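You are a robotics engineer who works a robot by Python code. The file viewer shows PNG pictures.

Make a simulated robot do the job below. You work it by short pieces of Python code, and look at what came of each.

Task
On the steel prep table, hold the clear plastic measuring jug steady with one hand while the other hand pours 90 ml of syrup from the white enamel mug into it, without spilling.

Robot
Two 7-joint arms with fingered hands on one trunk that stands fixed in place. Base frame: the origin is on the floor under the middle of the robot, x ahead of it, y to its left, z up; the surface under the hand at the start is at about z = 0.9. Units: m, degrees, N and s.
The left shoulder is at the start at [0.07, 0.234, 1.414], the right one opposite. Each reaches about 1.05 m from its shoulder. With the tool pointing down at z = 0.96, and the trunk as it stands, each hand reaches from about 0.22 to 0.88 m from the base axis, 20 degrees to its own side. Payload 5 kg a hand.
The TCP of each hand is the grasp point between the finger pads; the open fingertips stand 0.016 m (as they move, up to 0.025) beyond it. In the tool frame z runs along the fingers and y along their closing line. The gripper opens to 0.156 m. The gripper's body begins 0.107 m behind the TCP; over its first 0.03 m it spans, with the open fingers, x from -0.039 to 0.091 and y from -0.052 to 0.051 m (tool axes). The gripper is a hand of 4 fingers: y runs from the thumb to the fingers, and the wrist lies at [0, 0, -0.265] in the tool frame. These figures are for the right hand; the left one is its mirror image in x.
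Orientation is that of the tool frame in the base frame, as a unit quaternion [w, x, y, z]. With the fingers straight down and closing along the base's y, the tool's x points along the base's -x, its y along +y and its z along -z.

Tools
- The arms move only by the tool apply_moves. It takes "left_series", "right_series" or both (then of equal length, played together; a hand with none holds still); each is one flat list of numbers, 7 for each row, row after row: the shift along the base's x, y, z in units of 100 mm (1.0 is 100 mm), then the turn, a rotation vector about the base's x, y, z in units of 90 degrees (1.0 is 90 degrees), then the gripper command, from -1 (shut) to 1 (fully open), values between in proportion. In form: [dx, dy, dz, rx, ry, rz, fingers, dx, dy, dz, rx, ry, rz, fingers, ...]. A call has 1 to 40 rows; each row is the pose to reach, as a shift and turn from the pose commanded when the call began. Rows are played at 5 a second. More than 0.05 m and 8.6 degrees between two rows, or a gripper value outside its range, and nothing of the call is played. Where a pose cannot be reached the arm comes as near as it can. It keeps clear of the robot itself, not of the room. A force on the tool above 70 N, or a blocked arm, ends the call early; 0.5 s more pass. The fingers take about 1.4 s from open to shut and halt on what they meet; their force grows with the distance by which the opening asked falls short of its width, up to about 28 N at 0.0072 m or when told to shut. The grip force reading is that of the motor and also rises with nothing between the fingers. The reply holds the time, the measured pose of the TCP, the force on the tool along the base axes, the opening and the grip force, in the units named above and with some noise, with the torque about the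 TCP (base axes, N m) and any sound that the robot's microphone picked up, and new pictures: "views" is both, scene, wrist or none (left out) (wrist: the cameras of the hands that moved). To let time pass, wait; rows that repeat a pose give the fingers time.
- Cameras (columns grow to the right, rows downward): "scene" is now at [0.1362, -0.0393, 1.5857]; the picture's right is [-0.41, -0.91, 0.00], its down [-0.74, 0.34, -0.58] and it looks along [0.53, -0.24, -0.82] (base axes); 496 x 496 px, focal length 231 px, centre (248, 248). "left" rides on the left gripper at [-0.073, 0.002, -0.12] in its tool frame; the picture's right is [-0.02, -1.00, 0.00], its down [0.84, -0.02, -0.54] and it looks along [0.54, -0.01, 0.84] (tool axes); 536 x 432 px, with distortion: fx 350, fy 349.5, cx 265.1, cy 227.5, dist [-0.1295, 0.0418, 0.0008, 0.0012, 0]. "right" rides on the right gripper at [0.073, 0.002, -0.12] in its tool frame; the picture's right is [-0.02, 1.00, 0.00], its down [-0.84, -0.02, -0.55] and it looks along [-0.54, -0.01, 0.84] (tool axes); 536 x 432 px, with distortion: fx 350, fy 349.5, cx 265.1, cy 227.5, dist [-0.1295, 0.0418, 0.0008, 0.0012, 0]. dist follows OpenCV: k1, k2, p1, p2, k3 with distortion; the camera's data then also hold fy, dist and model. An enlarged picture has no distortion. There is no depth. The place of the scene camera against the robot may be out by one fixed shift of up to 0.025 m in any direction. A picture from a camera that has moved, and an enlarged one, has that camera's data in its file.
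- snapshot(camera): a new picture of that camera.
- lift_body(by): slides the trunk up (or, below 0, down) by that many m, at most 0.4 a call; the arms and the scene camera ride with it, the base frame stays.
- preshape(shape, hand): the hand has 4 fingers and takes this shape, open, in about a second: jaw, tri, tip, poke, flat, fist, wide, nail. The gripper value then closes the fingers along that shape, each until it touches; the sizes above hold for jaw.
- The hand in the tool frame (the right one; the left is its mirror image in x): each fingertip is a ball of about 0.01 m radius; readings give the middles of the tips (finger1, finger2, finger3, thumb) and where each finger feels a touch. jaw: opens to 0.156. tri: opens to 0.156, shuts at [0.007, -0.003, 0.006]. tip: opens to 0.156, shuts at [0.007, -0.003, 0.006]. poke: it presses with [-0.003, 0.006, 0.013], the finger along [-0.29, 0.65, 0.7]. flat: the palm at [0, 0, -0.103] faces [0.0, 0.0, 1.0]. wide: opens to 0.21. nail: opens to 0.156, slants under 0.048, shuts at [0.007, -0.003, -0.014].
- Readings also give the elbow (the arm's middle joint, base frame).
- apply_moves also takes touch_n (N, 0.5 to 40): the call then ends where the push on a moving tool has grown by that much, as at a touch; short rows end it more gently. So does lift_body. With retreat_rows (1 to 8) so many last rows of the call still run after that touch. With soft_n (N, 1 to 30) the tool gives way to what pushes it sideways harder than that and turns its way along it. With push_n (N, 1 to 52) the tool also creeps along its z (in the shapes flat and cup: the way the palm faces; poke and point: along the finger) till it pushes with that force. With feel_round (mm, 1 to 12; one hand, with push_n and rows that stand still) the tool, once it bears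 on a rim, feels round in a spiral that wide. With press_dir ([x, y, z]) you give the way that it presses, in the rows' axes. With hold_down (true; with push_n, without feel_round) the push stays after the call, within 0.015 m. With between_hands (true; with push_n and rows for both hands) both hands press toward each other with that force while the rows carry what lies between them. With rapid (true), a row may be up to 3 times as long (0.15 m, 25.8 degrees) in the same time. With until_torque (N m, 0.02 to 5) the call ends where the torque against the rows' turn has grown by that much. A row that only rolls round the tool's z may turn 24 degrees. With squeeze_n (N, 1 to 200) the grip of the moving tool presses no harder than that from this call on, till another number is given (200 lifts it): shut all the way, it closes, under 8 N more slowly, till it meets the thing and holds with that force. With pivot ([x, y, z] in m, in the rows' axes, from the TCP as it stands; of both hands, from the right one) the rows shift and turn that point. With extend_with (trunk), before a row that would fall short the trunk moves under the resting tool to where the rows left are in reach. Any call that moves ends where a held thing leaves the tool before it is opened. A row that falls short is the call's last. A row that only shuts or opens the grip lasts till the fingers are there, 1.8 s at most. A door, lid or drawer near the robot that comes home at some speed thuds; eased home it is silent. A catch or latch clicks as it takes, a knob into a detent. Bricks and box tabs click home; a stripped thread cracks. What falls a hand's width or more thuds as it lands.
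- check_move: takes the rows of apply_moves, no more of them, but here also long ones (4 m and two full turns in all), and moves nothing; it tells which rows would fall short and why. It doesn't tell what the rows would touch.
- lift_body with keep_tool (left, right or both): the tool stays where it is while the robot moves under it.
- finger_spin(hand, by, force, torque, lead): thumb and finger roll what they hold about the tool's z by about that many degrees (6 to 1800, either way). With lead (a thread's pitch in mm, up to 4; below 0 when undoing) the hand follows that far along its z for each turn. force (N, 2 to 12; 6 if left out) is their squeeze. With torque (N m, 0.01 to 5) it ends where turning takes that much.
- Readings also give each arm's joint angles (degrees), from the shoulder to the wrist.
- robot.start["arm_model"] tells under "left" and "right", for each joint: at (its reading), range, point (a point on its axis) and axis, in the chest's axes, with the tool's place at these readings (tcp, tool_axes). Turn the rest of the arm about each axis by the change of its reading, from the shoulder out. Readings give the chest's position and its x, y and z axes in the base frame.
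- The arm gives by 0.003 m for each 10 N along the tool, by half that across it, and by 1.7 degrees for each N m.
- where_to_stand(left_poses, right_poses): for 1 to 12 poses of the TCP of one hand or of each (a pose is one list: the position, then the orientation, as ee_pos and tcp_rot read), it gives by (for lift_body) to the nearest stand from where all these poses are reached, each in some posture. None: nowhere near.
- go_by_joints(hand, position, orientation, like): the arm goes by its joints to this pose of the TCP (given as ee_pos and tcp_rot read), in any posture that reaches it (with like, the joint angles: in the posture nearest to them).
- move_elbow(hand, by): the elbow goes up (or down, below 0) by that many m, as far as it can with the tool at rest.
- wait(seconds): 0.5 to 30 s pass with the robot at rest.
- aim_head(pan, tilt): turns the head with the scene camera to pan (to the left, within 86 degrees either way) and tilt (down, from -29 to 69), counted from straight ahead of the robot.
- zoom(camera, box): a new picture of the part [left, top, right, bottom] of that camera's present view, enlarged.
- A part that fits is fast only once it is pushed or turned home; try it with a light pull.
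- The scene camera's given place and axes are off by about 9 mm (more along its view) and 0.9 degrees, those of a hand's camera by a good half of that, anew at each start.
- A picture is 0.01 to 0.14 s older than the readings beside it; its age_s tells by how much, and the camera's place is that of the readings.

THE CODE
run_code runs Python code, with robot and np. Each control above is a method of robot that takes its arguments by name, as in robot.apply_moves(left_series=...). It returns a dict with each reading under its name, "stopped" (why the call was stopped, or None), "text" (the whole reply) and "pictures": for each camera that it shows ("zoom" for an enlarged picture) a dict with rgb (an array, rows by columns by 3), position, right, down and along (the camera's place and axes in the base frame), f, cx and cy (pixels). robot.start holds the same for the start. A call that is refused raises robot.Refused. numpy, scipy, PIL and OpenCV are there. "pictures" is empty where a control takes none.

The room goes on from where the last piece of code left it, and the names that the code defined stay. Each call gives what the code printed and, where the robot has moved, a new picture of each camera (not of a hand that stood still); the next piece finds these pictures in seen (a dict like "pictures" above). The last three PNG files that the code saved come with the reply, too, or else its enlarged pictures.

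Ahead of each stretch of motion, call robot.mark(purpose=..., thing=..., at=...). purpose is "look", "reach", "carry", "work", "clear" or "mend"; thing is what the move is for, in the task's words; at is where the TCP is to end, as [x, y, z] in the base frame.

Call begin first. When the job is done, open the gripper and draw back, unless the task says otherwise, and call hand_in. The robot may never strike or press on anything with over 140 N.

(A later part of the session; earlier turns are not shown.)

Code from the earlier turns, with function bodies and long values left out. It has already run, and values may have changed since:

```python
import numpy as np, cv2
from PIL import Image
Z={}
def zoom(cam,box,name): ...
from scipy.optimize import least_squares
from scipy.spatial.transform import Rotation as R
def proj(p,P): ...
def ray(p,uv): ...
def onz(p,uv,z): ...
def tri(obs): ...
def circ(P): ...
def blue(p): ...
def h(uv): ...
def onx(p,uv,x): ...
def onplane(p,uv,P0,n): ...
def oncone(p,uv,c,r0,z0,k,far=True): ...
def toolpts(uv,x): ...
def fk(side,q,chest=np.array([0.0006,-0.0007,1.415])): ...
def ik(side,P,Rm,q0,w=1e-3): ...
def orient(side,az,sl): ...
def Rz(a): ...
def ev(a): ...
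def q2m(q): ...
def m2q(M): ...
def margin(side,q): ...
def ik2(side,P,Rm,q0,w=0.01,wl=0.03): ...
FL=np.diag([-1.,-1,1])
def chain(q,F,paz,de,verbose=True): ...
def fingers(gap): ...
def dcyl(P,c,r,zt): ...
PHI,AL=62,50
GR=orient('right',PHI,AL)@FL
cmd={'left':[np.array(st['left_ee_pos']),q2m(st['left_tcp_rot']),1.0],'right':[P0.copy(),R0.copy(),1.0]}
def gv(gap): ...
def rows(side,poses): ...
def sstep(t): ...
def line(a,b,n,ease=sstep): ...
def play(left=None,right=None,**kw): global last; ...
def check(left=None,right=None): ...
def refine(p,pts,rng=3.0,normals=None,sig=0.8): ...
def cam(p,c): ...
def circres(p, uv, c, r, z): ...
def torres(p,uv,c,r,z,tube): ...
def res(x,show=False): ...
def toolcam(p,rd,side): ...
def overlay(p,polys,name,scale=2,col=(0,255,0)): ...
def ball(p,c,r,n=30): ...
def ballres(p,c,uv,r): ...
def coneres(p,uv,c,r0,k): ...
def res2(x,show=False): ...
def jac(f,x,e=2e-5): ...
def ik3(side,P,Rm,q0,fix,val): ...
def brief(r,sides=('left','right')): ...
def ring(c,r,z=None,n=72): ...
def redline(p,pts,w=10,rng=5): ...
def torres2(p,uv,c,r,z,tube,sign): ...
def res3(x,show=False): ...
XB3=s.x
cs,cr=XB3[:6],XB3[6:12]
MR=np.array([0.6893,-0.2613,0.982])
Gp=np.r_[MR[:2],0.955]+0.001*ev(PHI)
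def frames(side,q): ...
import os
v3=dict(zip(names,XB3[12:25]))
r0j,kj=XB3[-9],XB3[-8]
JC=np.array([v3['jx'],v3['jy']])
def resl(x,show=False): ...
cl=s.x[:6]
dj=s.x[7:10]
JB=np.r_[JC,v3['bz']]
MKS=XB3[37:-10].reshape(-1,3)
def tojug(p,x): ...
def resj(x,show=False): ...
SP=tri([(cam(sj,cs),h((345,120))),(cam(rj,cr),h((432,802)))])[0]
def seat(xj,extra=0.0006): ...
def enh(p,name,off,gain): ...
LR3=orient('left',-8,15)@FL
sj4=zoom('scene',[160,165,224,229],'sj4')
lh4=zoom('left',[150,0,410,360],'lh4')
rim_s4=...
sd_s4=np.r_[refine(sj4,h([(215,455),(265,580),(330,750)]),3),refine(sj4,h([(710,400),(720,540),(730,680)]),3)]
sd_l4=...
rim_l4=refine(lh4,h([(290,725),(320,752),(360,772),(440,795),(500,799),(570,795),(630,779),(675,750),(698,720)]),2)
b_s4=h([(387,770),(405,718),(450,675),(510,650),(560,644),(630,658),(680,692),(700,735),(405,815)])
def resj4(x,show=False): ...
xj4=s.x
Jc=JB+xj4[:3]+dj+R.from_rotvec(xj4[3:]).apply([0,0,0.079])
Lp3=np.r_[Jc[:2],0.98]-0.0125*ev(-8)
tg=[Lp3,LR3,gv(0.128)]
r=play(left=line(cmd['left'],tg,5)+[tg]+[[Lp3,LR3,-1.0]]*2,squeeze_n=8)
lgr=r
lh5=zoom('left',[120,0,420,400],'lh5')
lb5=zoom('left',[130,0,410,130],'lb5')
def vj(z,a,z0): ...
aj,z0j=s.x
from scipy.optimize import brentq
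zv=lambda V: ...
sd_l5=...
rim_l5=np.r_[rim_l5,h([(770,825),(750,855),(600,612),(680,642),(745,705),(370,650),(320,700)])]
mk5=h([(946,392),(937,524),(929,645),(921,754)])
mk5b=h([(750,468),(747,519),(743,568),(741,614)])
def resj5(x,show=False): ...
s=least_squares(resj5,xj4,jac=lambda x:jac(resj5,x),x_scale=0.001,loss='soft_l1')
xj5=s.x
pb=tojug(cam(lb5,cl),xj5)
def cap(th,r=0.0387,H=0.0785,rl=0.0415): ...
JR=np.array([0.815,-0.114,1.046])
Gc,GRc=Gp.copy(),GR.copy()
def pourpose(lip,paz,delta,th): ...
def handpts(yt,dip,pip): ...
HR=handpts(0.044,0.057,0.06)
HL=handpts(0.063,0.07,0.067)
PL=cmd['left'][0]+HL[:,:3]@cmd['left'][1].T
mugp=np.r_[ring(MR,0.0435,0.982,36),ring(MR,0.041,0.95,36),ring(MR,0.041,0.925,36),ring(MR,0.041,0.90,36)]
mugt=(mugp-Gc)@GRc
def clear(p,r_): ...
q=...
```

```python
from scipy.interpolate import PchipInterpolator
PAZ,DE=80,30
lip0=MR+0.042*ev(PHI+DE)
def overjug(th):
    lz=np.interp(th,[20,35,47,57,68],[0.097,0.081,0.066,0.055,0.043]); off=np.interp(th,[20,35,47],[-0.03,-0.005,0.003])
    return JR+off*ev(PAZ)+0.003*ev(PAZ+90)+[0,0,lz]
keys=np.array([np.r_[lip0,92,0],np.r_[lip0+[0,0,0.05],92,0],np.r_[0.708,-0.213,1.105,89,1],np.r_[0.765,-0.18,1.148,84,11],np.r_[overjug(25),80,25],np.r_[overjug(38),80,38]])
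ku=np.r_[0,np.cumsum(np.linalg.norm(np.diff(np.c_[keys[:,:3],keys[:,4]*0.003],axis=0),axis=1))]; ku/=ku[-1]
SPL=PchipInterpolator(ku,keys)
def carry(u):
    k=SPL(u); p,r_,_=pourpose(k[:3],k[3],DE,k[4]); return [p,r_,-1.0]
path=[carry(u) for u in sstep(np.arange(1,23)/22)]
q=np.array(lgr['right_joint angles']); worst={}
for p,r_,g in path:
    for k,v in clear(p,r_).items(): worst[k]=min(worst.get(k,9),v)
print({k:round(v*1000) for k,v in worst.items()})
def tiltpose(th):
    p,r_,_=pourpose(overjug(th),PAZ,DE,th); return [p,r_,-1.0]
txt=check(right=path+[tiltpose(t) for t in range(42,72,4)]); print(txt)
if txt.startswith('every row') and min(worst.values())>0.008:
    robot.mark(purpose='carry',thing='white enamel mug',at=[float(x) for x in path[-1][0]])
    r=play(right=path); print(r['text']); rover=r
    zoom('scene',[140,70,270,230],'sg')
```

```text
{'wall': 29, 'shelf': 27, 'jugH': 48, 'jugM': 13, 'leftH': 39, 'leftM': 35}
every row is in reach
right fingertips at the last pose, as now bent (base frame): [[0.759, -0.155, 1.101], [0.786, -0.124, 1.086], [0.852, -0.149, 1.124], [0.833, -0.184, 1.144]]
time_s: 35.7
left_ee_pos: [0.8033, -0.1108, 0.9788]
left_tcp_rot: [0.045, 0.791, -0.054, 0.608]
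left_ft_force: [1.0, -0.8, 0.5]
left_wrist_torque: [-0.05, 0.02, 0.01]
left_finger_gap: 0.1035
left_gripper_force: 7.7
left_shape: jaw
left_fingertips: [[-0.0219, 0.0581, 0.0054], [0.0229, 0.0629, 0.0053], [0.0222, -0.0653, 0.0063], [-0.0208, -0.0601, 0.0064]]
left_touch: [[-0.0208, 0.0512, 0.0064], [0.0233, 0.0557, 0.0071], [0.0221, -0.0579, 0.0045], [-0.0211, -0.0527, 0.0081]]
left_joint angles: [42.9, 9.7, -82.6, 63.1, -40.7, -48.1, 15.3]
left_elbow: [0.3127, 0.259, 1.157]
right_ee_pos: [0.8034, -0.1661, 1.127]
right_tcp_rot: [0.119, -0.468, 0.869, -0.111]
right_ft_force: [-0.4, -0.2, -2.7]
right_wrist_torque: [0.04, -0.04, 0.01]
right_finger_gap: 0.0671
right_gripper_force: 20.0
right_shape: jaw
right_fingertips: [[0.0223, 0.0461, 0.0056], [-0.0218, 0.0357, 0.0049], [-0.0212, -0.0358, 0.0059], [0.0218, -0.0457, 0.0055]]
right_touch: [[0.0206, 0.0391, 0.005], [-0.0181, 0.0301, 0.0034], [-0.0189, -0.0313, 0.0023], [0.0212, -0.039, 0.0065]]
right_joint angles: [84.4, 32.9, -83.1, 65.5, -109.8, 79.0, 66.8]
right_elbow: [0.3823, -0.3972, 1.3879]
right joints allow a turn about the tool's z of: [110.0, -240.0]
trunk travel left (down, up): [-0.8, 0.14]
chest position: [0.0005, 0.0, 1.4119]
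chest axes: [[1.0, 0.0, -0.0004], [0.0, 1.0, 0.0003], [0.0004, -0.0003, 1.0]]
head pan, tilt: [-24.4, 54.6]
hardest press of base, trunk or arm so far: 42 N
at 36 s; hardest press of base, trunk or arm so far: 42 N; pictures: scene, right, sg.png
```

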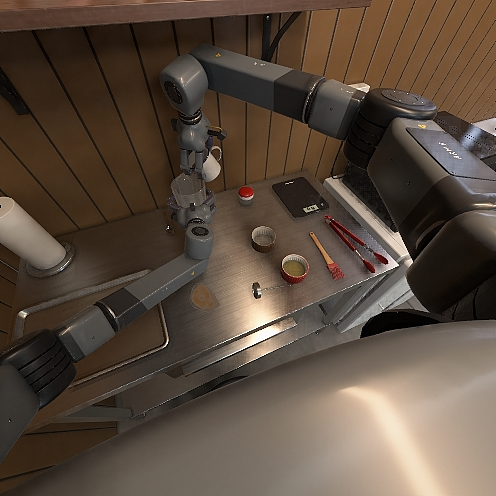

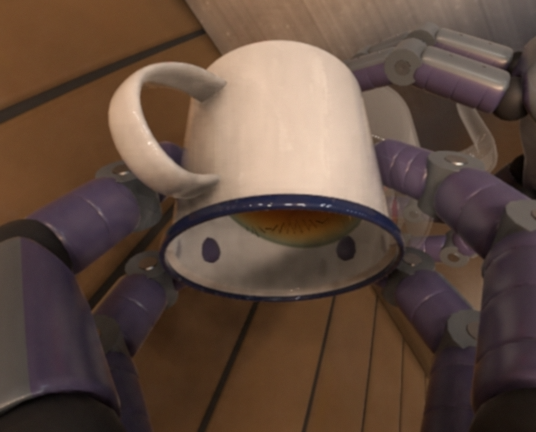

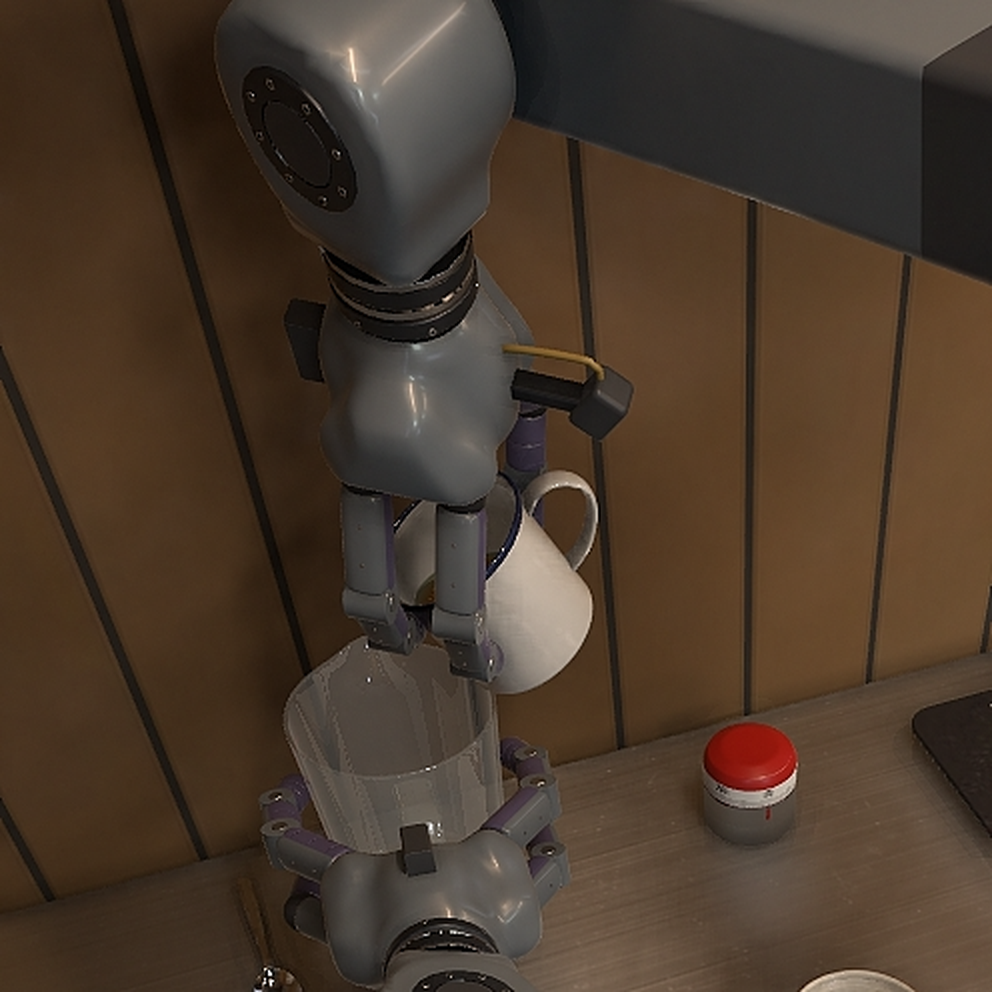

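```python
Z['over0']=seen['right']
ro=zoom('right',[95,20,425,320],'ro')
r=robot.wait(seconds=1.0); brief(r,('right',)); print(r['right_fingertips'],r['right_touch'],r['right_mean force']); rw=r
ro1=zoom('right',[95,20,425,320],'ro1')
Image.fromarray(cv2.resize(np.clip(128+3*(ro1['rgb'].astype(float)-ro['rgb']),0,255).astype(np.uint8),None,fx=2,fy=2)).save('diff.png')
os.remove('ro.png'); zoom('scene',[172,130,232,200],'sg')
```

```text
t 36.7 stopped None
right [0.8033, -0.166, 1.1269] [0.119, -0.468, 0.869, -0.111] F [-0.4, -0.1, -3.1] T [0.06, -0.01, 0.0] gap 0.067 20.0 [84.4, 32.9, -83.1, 65.5, -109.7, 79.0, 66.7] [0.3823, -0.3972, 1.3879]
[[0.0223, 0.0461, 0.0056], [-0.0218, 0.0357, 0.0049], [-0.0212, -0.0358, 0.0059], [0.0218, -0.0457, 0.0055]] [[0.0221, 0.0389, 0.0067], [-0.0185, 0.0309, 0.0035], [-0.019, -0.031, 0.003], [0.0209, -0.0384, 0.0075]] [0.01, 0.32, -3.16]
at 37 s; hardest press of base, trunk or arm so far: 42 N; pictures: scene, ro1.png, diff.png, sg.png
```

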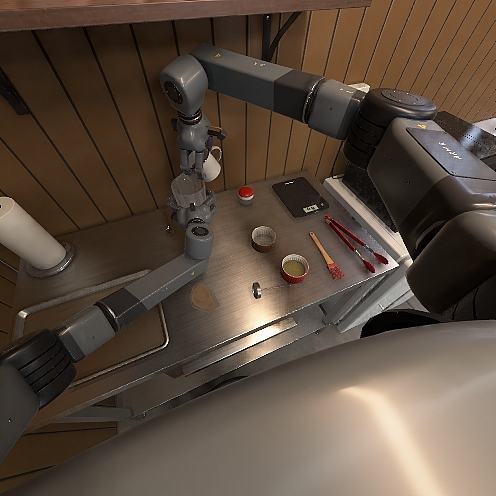

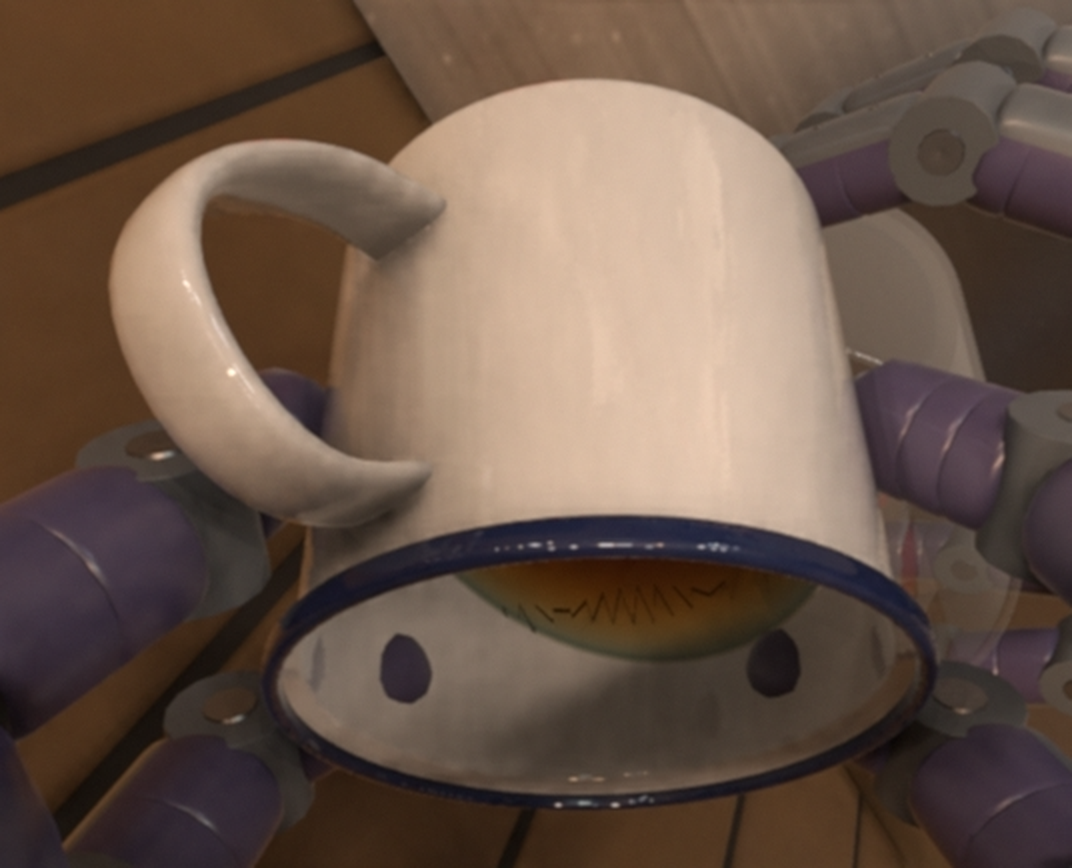

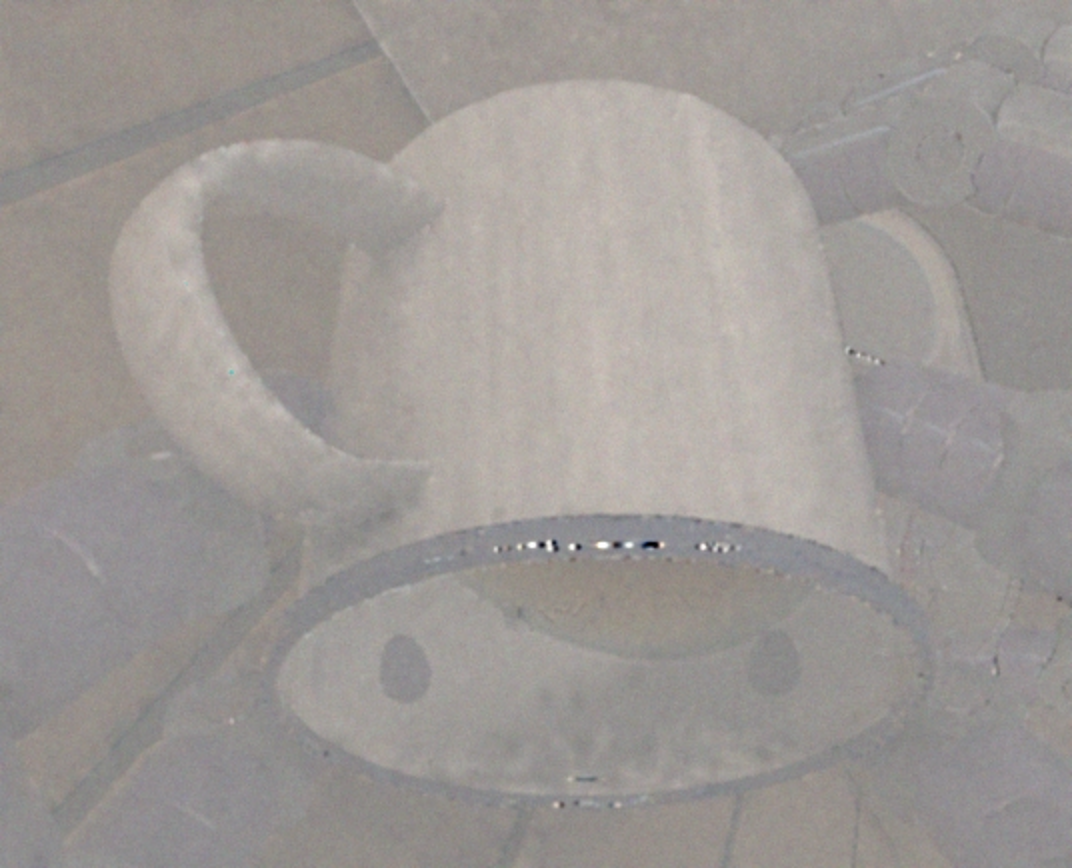

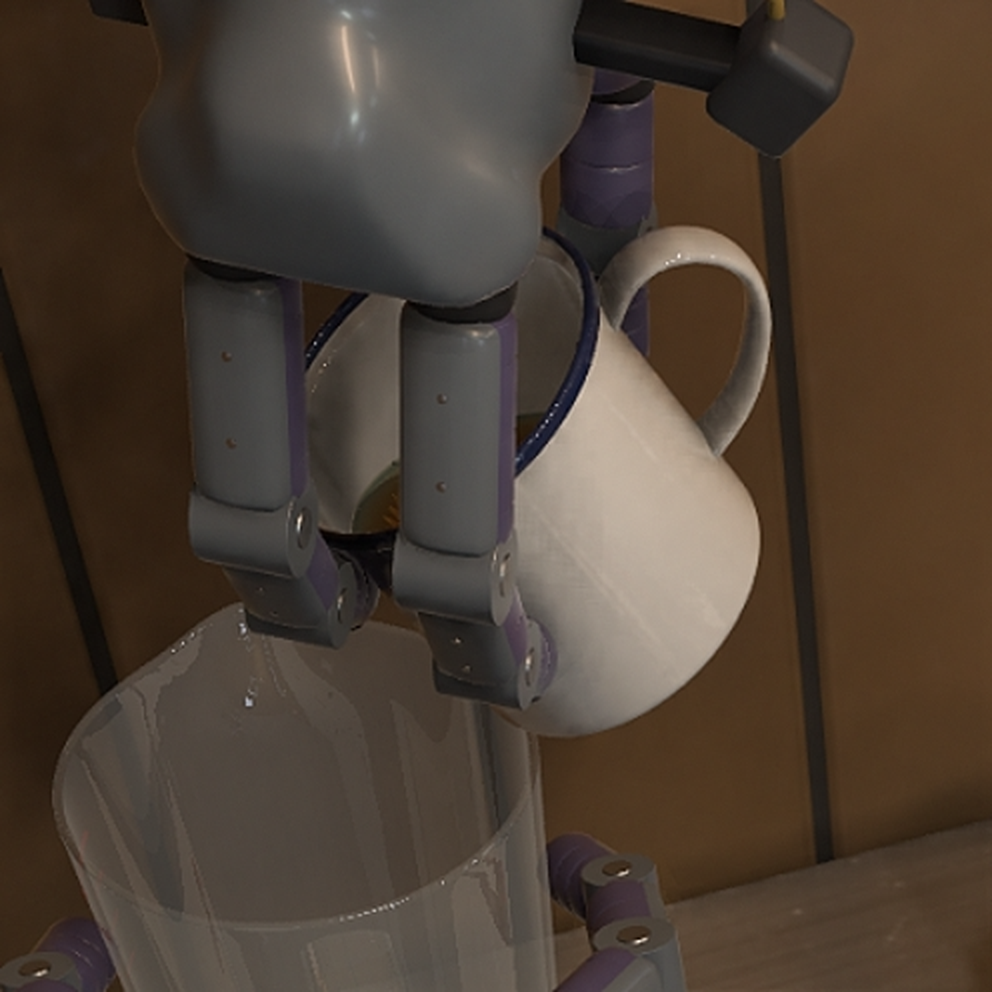

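```python
MB=np.array([v3['mx'],v3['my'],v3['mz']]); mo=XB3[-7]
def tomug(p,x):
    # x: rim centre (3) and rotation vector (3) of the mug in the frame of p
    Rm=R.from_rotvec(x[3:6]).as_matrix(); q=dict(p); q['position']=Rm.T@(p['position']-x[:3])+MB
    for k in('right','down','along'): q[k]=Rm.T@p[k]
    return q
def coneres2(p,uv,c,r):
    d=ray(p,uv)[:,:2]; d/=np.linalg.norm(d,axis=1,keepdims=True); w=c-p['position'][:2]; return np.abs(d[:,0]*w[1]-d[:,1]*w[0])-r
def fitmug(p,o_,i_,sd,x0,base=None):
    def f(x,show=False):
        X=np.r_[x[:3],(R.from_rotvec([x[3],x[4],0])*R.from_rotvec(x0[3:])).as_rotvec()]; q=tomug(p,X); o={}
        o['o']=torres2(q,o_,MB[:2],v3['mr'],v3['mz'],v3['ma'],1)/1.5; o['i']=torres2(q,i_,MB[:2],v3['mr'],v3['mz'],v3['ma'],-1)/1.5
        o['s']=coneres2(q,sd,MB[:2],mo)/0.0002
        if base is not None: o['b']=torres2(q,base,MB[:2],mo-0.005,0.9055,0.005,1)/3
        if show: print({n:round(float(np.sqrt((a**2).mean())),2) for n,a in o.items()}); return X
        return np.concatenate(list(o.values()))
    s=least_squares(f,np.r_[x0[:3],0,0],jac=lambda x:jac(f,x),x_scale=0.001,loss='soft_l1'); return f(s.x,True)
o_=refine(ro1,h([(263,690),(290,742),(350,775),(440,798),(560,809),(680,805),(790,783),(880,745),(925,705),(938,665)]),2.5)
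i_=refine(ro1,h([(340,612),(420,581),(520,562),(620,558),(720,563),(810,581)]),2.5)
sd=refine(ro1,h([(343,270),(334,340),(303,565),(828,255),(842,325),(880,520)]),3,np.array([[1.,0]]*6))
bs=refine(ro1,h([(410,140),(460,107),(520,86),(590,79),(660,87),(720,110),(770,142)]),3)
p_,r_,T=pourpose(overjug(38),PAZ,DE,38); x0=np.r_[p_+T@(MB-Gc),R.from_matrix(R.from_rotvec(ev(50+90)*np.radians(-8)).as_matrix()@T).as_rotvec()]
Xm=fitmug(cam(ro1,cr),o_,i_,sd,x0,bs); ax=R.from_rotvec(Xm[3:]).apply([0,0,1])
print('rim centre',Xm[:3].round(4),'planned',x0[:3].round(4),'tilt',np.degrees(np.arccos(ax[2])),'az',np.degrees(np.arctan2(ax[1],ax[0])))
Rt=q2m(rw['right_tcp_rot']); Pt=np.array(rw['right_ee_pos']); ct=Rt.T@(Xm[:3]-Pt); at=Rt.T@ax; print('tool frame',ct.round(4),at.round(3),'was',(GRc.T@(MB-Gc)).round(4),GRc[2].round(3))
for tp in rw['right_fingertips']:
    w=np.array(tp)-ct; a=w@at; rad=w-a*at; print('tip axial',round(a,4),'radial',round(np.linalg.norm(rad),4))
sg=Z['sg']; Rm=R.from_rotvec(Xm[3:]).as_matrix(); rings=[(ring(MB,0.0425)-MB)@Rm.T+Xm[:3],(ring(MB,0.039,0.903)-MB)@Rm.T+Xm[:3]]
overlay(sg,[proj(cam(sg,cs),P) for P in rings+[ring(JR,0.0596)]],'sg.png'); overlay(ro1,[proj(cam(ro1,cr),P) for P in rings],'ro1.png')
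```

```text
{'o': 0.48, 'i': 0.56, 's': 0.79, 'b': 0.07}
rim centre [ 0.8018 -0.1584  1.1515] planned [ 0.8056 -0.1501  1.1476] tilt 28.464737037796745 az 91.68083746754102
tool frame [-0.0081 -0.0022 -0.0244] [-0.483 -0.    -0.876] was [-0.0154 -0.     -0.0198] [-0.643  0.    -0.766]
tip axial -0.0409 radial 0.0498
tip axial -0.019 radial 0.0461
tip axial -0.0202 radial 0.0425
tip axial -0.0406 radial 0.045
at 37 s; hardest press of base, trunk or arm so far: 42 N; pictures: sg.png, ro1.png
```

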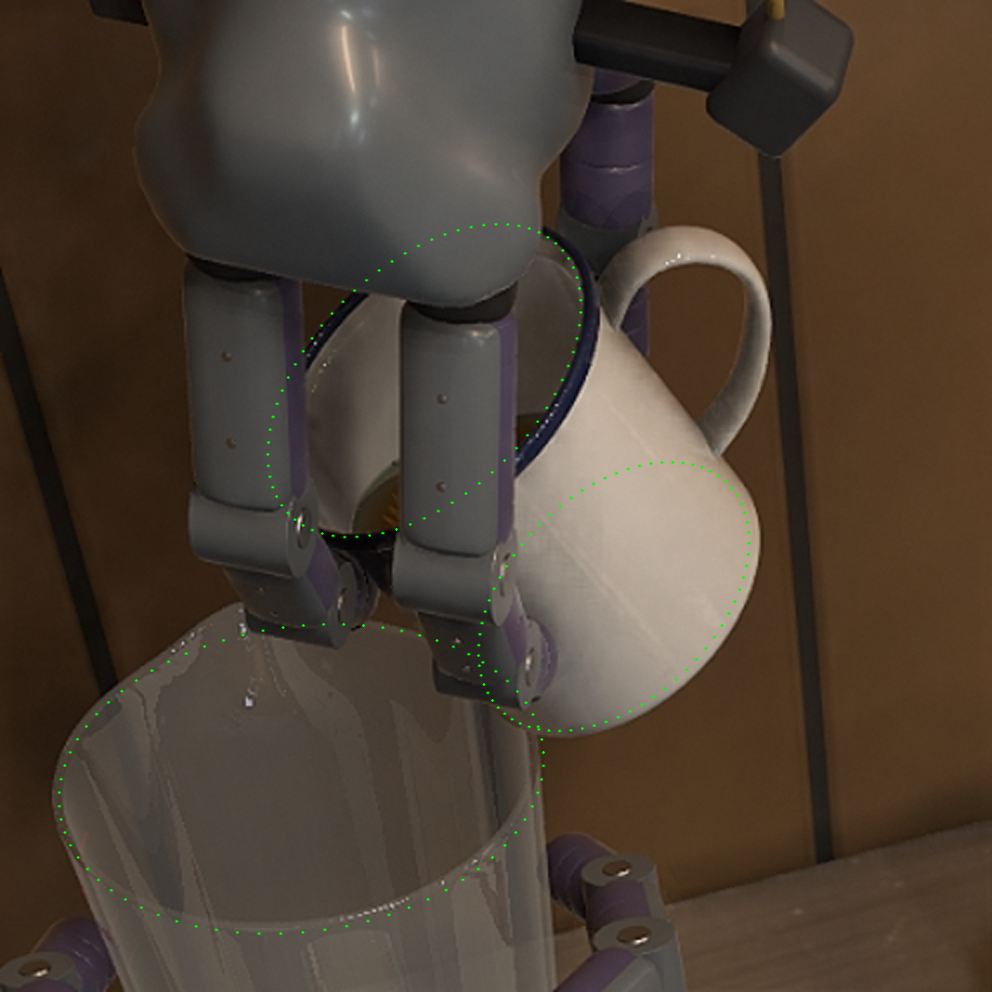

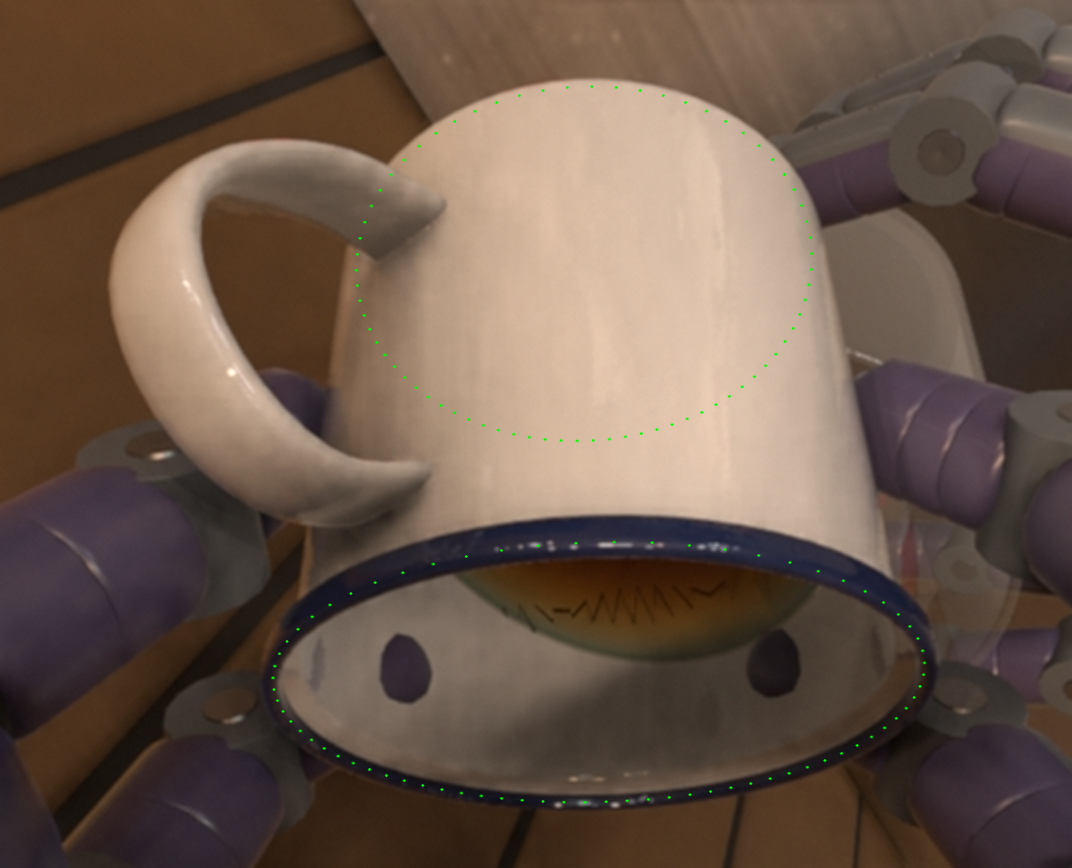

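```python
ct0=np.array([ct[0],0,ct[2]]); ALe=np.degrees(np.arctan2(-at[2],-at[0]))
GRc=orient('right',PHI,ALe)@FL; Gc=np.r_[MR[:2],v3['mz']]-GRc@ct0; mugt=(mugp-Gc)@GRc
def params(p,r_):
    T=r_@GRc.T; a=T[:,2]; th=np.degrees(np.arccos(a[2])); paz=np.degrees(np.arctan2(a[1],a[0])); Y=R.from_rotvec(-ev(paz+90)*np.radians(th)).as_matrix()@T
    de=paz-PHI-np.degrees(np.arctan2(Y[1,0],Y[0,0])); lip=p-T@(Gc-(MR+0.042*ev(PHI+de))); return np.r_[lip,paz,de,th]
k0=params(*cmd['right'][:2]); print(ALe,k0.round(3))
HRu=handpts(0.036,0.052,0.058); HR=np.where((HR[:,:1]<-0.02)&(HR[:,:1]>-0.025),HRu,HR)
def strm(p,r_,lip):
    P=p+HR[:,:3]@r_.T; S_=lip+np.linspace(0,0.1,30)[:,None]*[0,0,-1]; return (np.linalg.norm(P[:,None]-S_[None],axis=2).min(1)-HR[:,3]+0.003).min()
for paz,de,lat in((88,15,0.008),(95,12,0.012),(95,20,0.010),(102,12,0.014)):
  q=np.array(rw['right_joint angles'])
  for th,lz in((42,0.073),(50,0.063),(58,0.054),(68,0.045)):
    lip=JR+0.0*ev(paz)+lat*ev(paz+90)+[0,0,lz]; p,r_,T=pourpose(lip,paz,de,th); q,e_=ik2('right',p,r_,q)
    print(paz,de,th,p.round(3),q.round(),round(e_,3),fk('right',q)[2][5].round(2).tolist(),{k:round(v*1000) for k,v in clear(p,r_).items()},round(1000*strm(p,r_,lip)))
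```

```text
61.132602270311445 [ 0.799 -0.118  1.133 91.552 39.684 28.821]
88 15 42 [ 0.807 -0.16   1.124] [  92.   18.  -97.   45. -100.   87.   42.] 0.0 [0.78, -0.1, 1.38] {'wall': 20, 'shelf': 28, 'jugH': 48, 'jugM': 13, 'leftH': 38, 'leftM': 40} 24
88 15 50 [ 0.807 -0.159  1.12 ] [  93.   13. -103.   41. -101.   89.   43.] 0.0 [0.78, -0.06, 1.36] {'wall': 20, 'shelf': 43, 'jugH': 41, 'jugM': 12, 'leftH': 32, 'leftM': 38} 25
88 15 58 [ 0.807 -0.157  1.117] [  93.    7. -106.   36. -105.   92.   43.] 0.0 [0.78, -0.02, 1.34] {'wall': 20, 'shelf': 62, 'jugH': 35, 'jugM': 16, 'leftH': 28, 'leftM': 38} 26
88 15 68 [ 0.807 -0.153  1.116] [  90.   -2. -108.   26. -112.   96.   40.] 0.001 [0.78, 0.02, 1.32] {'wall': 19, 'shelf': 90, 'jugH': 30, 'jugM': 23, 'leftH': 23, 'leftM': 43} 26
95 12 42 [ 0.808 -0.161  1.124] [  91.   19.  -96.   46. -100.   86.   32.] 0.0 [0.78, -0.1, 1.38] {'wall': 21, 'shelf': 27, 'jugH': 49, 'jugM': 13, 'leftH': 40, 'leftM': 40} 26
95 12 50 [ 0.808 -0.16   1.12 ] [  93.   14. -103.   43. -101.   88.   34.] 0.0 [0.77, -0.07, 1.36] {'wall': 22, 'shelf': 42, 'jugH': 42, 'jugM': 12, 'leftH': 34, 'leftM': 39} 27
95 12 58 [ 0.808 -0.158  1.117] [  93.    9. -106.   40. -105.   90.   36.] 0.0 [0.77, -0.03, 1.35] {'wall': 23, 'shelf': 61, 'jugH': 36, 'jugM': 16, 'leftH': 28, 'leftM': 40} 27
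95 12 68 [ 0.807 -0.154  1.115] [  92.    2. -109.   35. -111.   94.   36.] 0.0 [0.77, 0.01, 1.32] {'wall': 24, 'shelf': 89, 'jugH': 31, 'jugM': 23, 'leftH': 22, 'leftM': 45} 28
95 20 42 [ 0.811 -0.161  1.124] [  92.   21.  -96.   51. -102.   84.   42.] 0.0 [0.76, -0.1, 1.38] {'wall': 21, 'shelf': 30, 'jugH': 47, 'jugM': 13, 'leftH': 39, 'leftM': 41} 20
95 20 50 [ 0.811 -0.16   1.12 ] [  94.   17. -103.   49. -104.   85.   44.] 0.0 [0.76, -0.06, 1.36] {'wall': 21, 'shelf': 45, 'jugH': 39, 'jugM': 12, 'leftH': 33, 'leftM': 40} 21
95 20 58 [ 0.81  -0.158  1.117] [  94.   12. -106.   46. -108.   88.   46.] 0.0 [0.76, -0.03, 1.34] {'wall': 22, 'shelf': 65, 'jugH': 33, 'jugM': 16, 'leftH': 28, 'leftM': 41} 22
95 20 68 [ 0.81  -0.154  1.116] [  93.    5. -110.   41. -113.   92.   46.] 0.0 [0.75, 0.01, 1.31] {'wall': 22, 'shelf': 93, 'jugH': 28, 'jugM': 23, 'leftH': 21, 'leftM': 46} 23
102 12 42 [ 0.812 -0.162  1.124] [  91.   20.  -96.   47. -100.   85.   26.] 0.0 [0.77, -0.11, 1.38] {'wall': 17, 'shelf': 27, 'jugH': 49, 'jugM': 13, 'leftH': 43, 'leftM': 42} 26
102 12 50 [ 0.812 -0.161  1.12 ] [  93.   17. -102.   47. -103.   85.   29.] 0.0 [0.77, -0.07, 1.36] {'wall': 18, 'shelf': 42, 'jugH': 42, 'jugM': 12, 'leftH': 37, 'leftM': 41} 27
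102 12 58 [ 0.811 -0.159  1.117] [  94.   12. -106.   46. -107.   87.   32.] 0.0 [0.76, -0.04, 1.35] {'wall': 19, 'shelf': 61, 'jugH': 36, 'jugM': 16, 'leftH': 31, 'leftM': 43} 27
102 12 68 [ 0.81  -0.155  1.115] [  94.    7. -110.   43. -112.   91.   34.] 0.0 [0.75, 0.0, 1.32] {'wall': 22, 'shelf': 89, 'jugH': 31, 'jugM': 23, 'leftH': 23, 'leftM': 48} 28
at 37 s; hardest press of base, trunk or arm so far: 42 N; pictures: none, as the robot has not moved
```

```python
PAZ,DE=93,18
def overjug(th):
    lz=np.interp(th,[20,35,42,50,58,68],[0.097,0.081,0.073,0.063,0.054,0.045]); off=np.interp(th,[20,35,47],[-0.02,0.002,0.012])
    return JR+off*ev(PAZ)+0.010*ev(PAZ+90)+[0,0,lz]
def tiltpose(th):
    p,r_,_=pourpose(overjug(th),PAZ,DE,th); return [p,r_,-1.0]
k1=np.r_[overjug(44),PAZ,DE,44]; path=[]
for s_,t_ in zip(sstep(np.arange(1,9)/8),(np.arange(1,9)/8)**1.25):
    k=k0+(k1-k0)*s_; k[5]=k0[5]+(44-k0[5])*t_; p,r_,_=pourpose(k[:3],k[3],k[4],k[5]); path.append([p,r_,-1.0])
path+=[tiltpose(t) for t in (46,47.8,49.4,50.8,52.1,53.3,54.5,55.6,56.6,57.5,58)]
worst={}
for p,r_,g in path+[tiltpose(67)]:
    for k,v in clear(p,r_).items(): worst[k]=min(worst.get(k,9),v)
print({k:round(v*1000) for k,v in worst.items()})
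txt=check(right=path+[tiltpose(t) for t in (61,64,67,70)]); print(txt)
LOG=[]
def look(tag):
    z=robot.zoom(camera='left',box=[130,0,410,130]); LOG.append((tag,z.get('time_s'),z['pictures']['zoom'])); return z['pictures']['zoom']
if txt.startswith('every row') and min(worst.values())>0.008:
    robot.mark(purpose='work',thing='white enamel mug',at=[float(x) for x in path[-1][0]])
    r=play(right=path); brief(r,('right',)); print(r['right_fingertips']); rp1=r
    a=look('a'); b=robot.zoom(camera='scene',box=[165,130,235,215])['pictures']['zoom']; c=robot.snapshot(camera='right')['pictures']['right']
    r=robot.wait(seconds=1.0); print(r['time_s'],r['right_mean force']); d=look('b')
    Image.fromarray(np.r_[a['rgb'],d['rgb']]).resize((804,1302)).save('p1.png'); Image.fromarray(b['rgb']).resize((992,992),Image.LANCZOS).save('p2.png'); Image.fromarray(c['rgb']).resize((1072,864),Image.LANCZOS).save('p3.png')
    print([(t,s_) for t,s_,_ in LOG])
```

```text
{'wall': 22, 'shelf': 28, 'jugH': 29, 'jugM': 10, 'leftH': 20, 'leftM': 39}
every row is in reach
right fingertips at the last pose, as now bent (base frame): [[0.761, -0.159, 1.113], [0.779, -0.126, 1.089], [0.848, -0.13, 1.11], [0.847, -0.164, 1.139]]
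t 41.1 stopped None
right [0.8082, -0.1449, 1.1172] [-0.094, -0.614, 0.741, -0.255] F [0.4, 0.4, -3.5] T [0.06, 0.02, 0.01] gap 0.0658 20.1 [89.1, 10.0, -94.5, 42.6, -117.8, 93.5, 43.4] [0.4193, -0.2618, 1.4046]
[[0.0229, 0.0461, 0.0059], [-0.0218, 0.0357, 0.0049], [-0.0212, -0.0358, 0.0059], [0.0234, -0.0451, 0.0057]]
42.5 [-0.07, -0.12, -2.74]
[('a', None), ('b', None)]
at 43 s; hardest press of base, trunk or arm so far: 42 N; pictures: scene, right, p1.png, p2.png, p3.png
```

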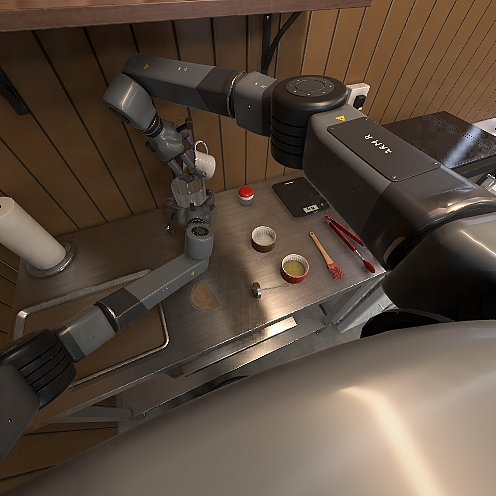

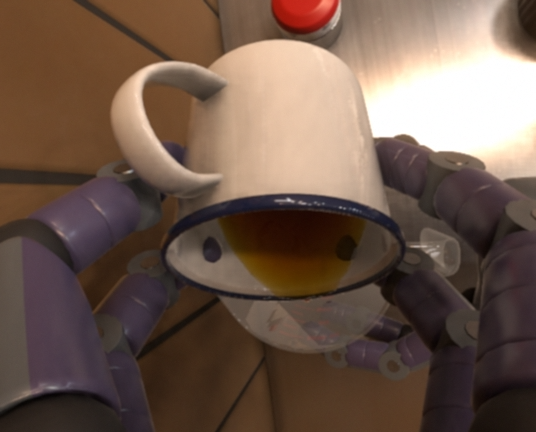

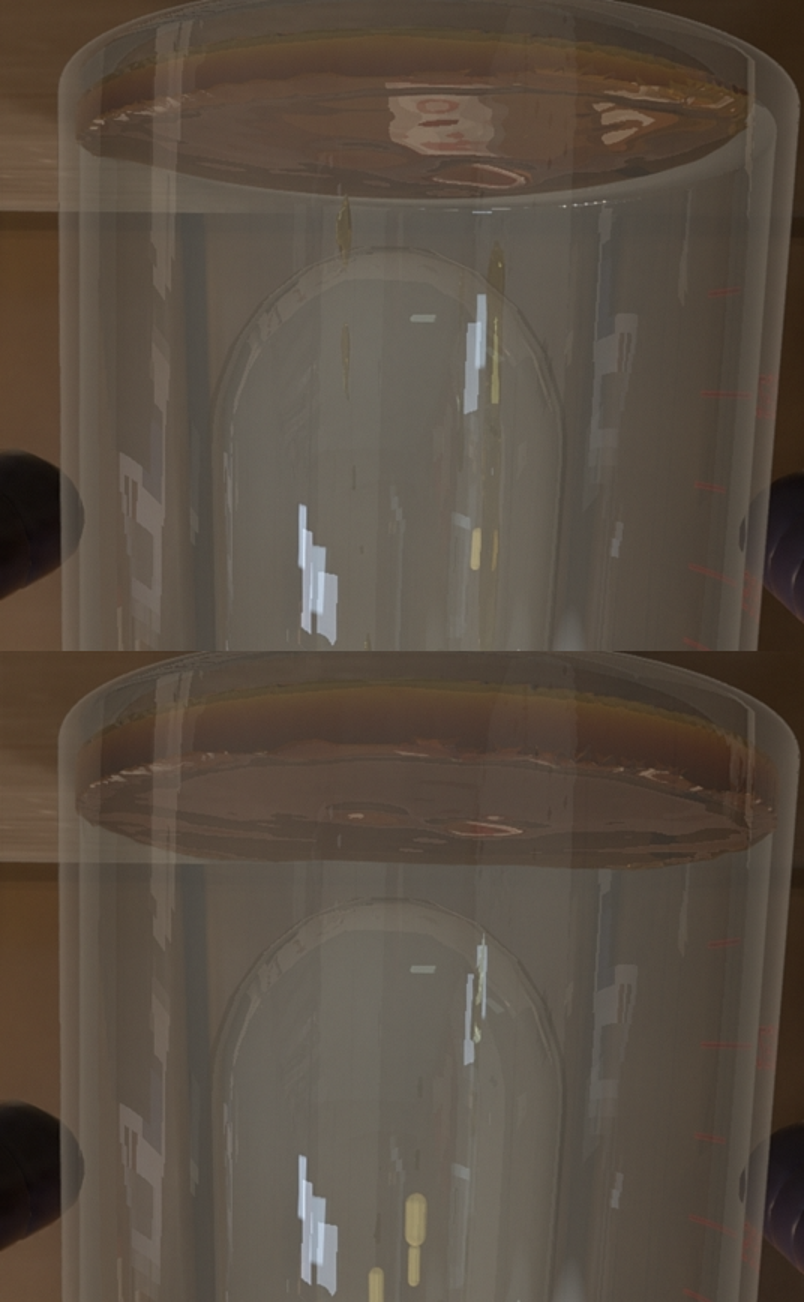

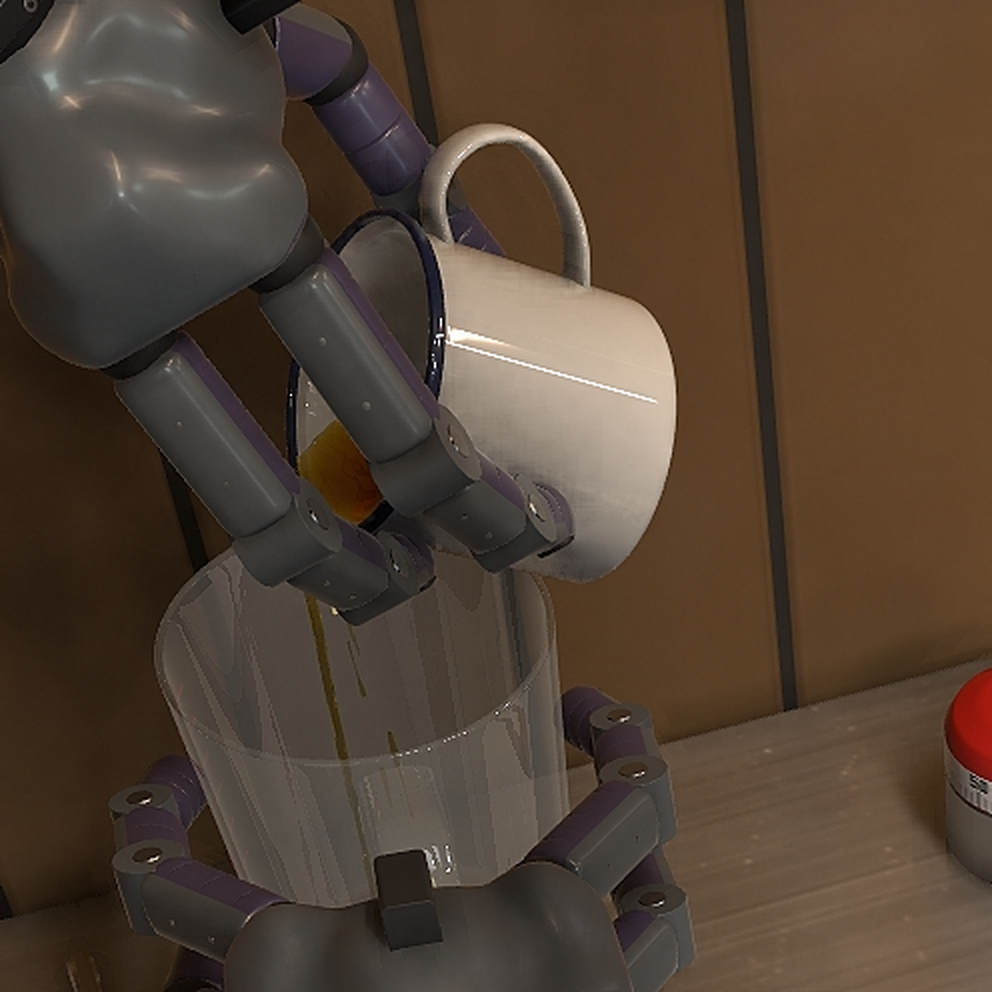

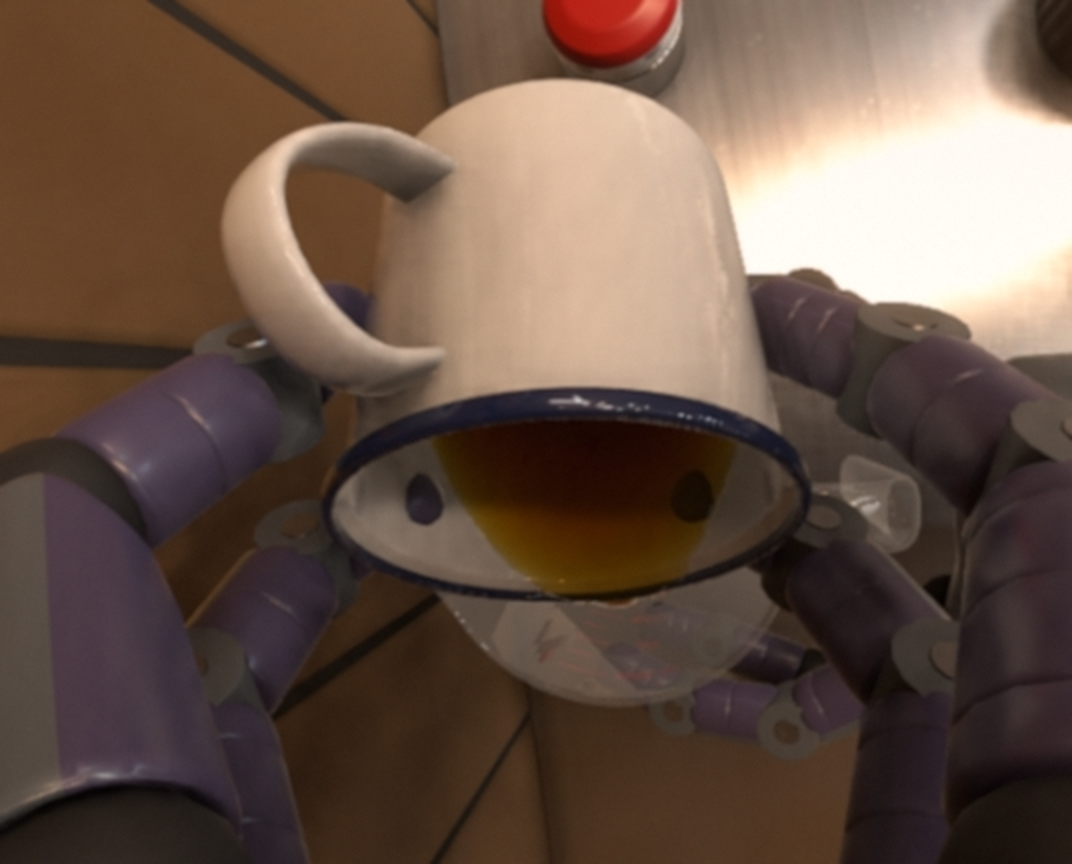

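```python
def gauge(p,Vs,name,x=None,off=45,gain=3):
    pb=tojug(cam(p,cl),xj5 if x is None else x); q=dict(p); q['rgb']=np.clip((p['rgb'].astype(float)-off)*gain,0,255).astype(np.uint8)
    overlay(q,[proj(pb,ring(JC,aj+kj*(zv(V)-0.91),zv(V),60)) for V in Vs]+[proj(pb,MKS)],name)
a=look('c'); a=dict(a); 
for k in('position','right','down','along'): print(k,a[k],lb5[k]); a[k]=lb5[k]
gauge(a,(30,60,90),'g1.png')
zoom('scene',[165,130,235,215],'sg')
zoom('left',[120,0,420,400],'lh6'); enh(Z['lh6'],'lh6',40,2)
```

```text
position [ 0.6693 -0.0951  0.9384] [ 0.6689 -0.0953  0.9385]
right [ 0.1332  0.9907 -0.0278] [ 0.1334  0.9907 -0.0275]
down [-0.3021  0.0673  0.9509] [-0.3024  0.0671  0.9508]
along [ 0.9439 -0.1184  0.3083] [ 0.9438 -0.1186  0.3086]
at 44 s; hardest press of base, trunk or arm so far: 42 N; pictures: g1.png, sg.png, lh6.png
```

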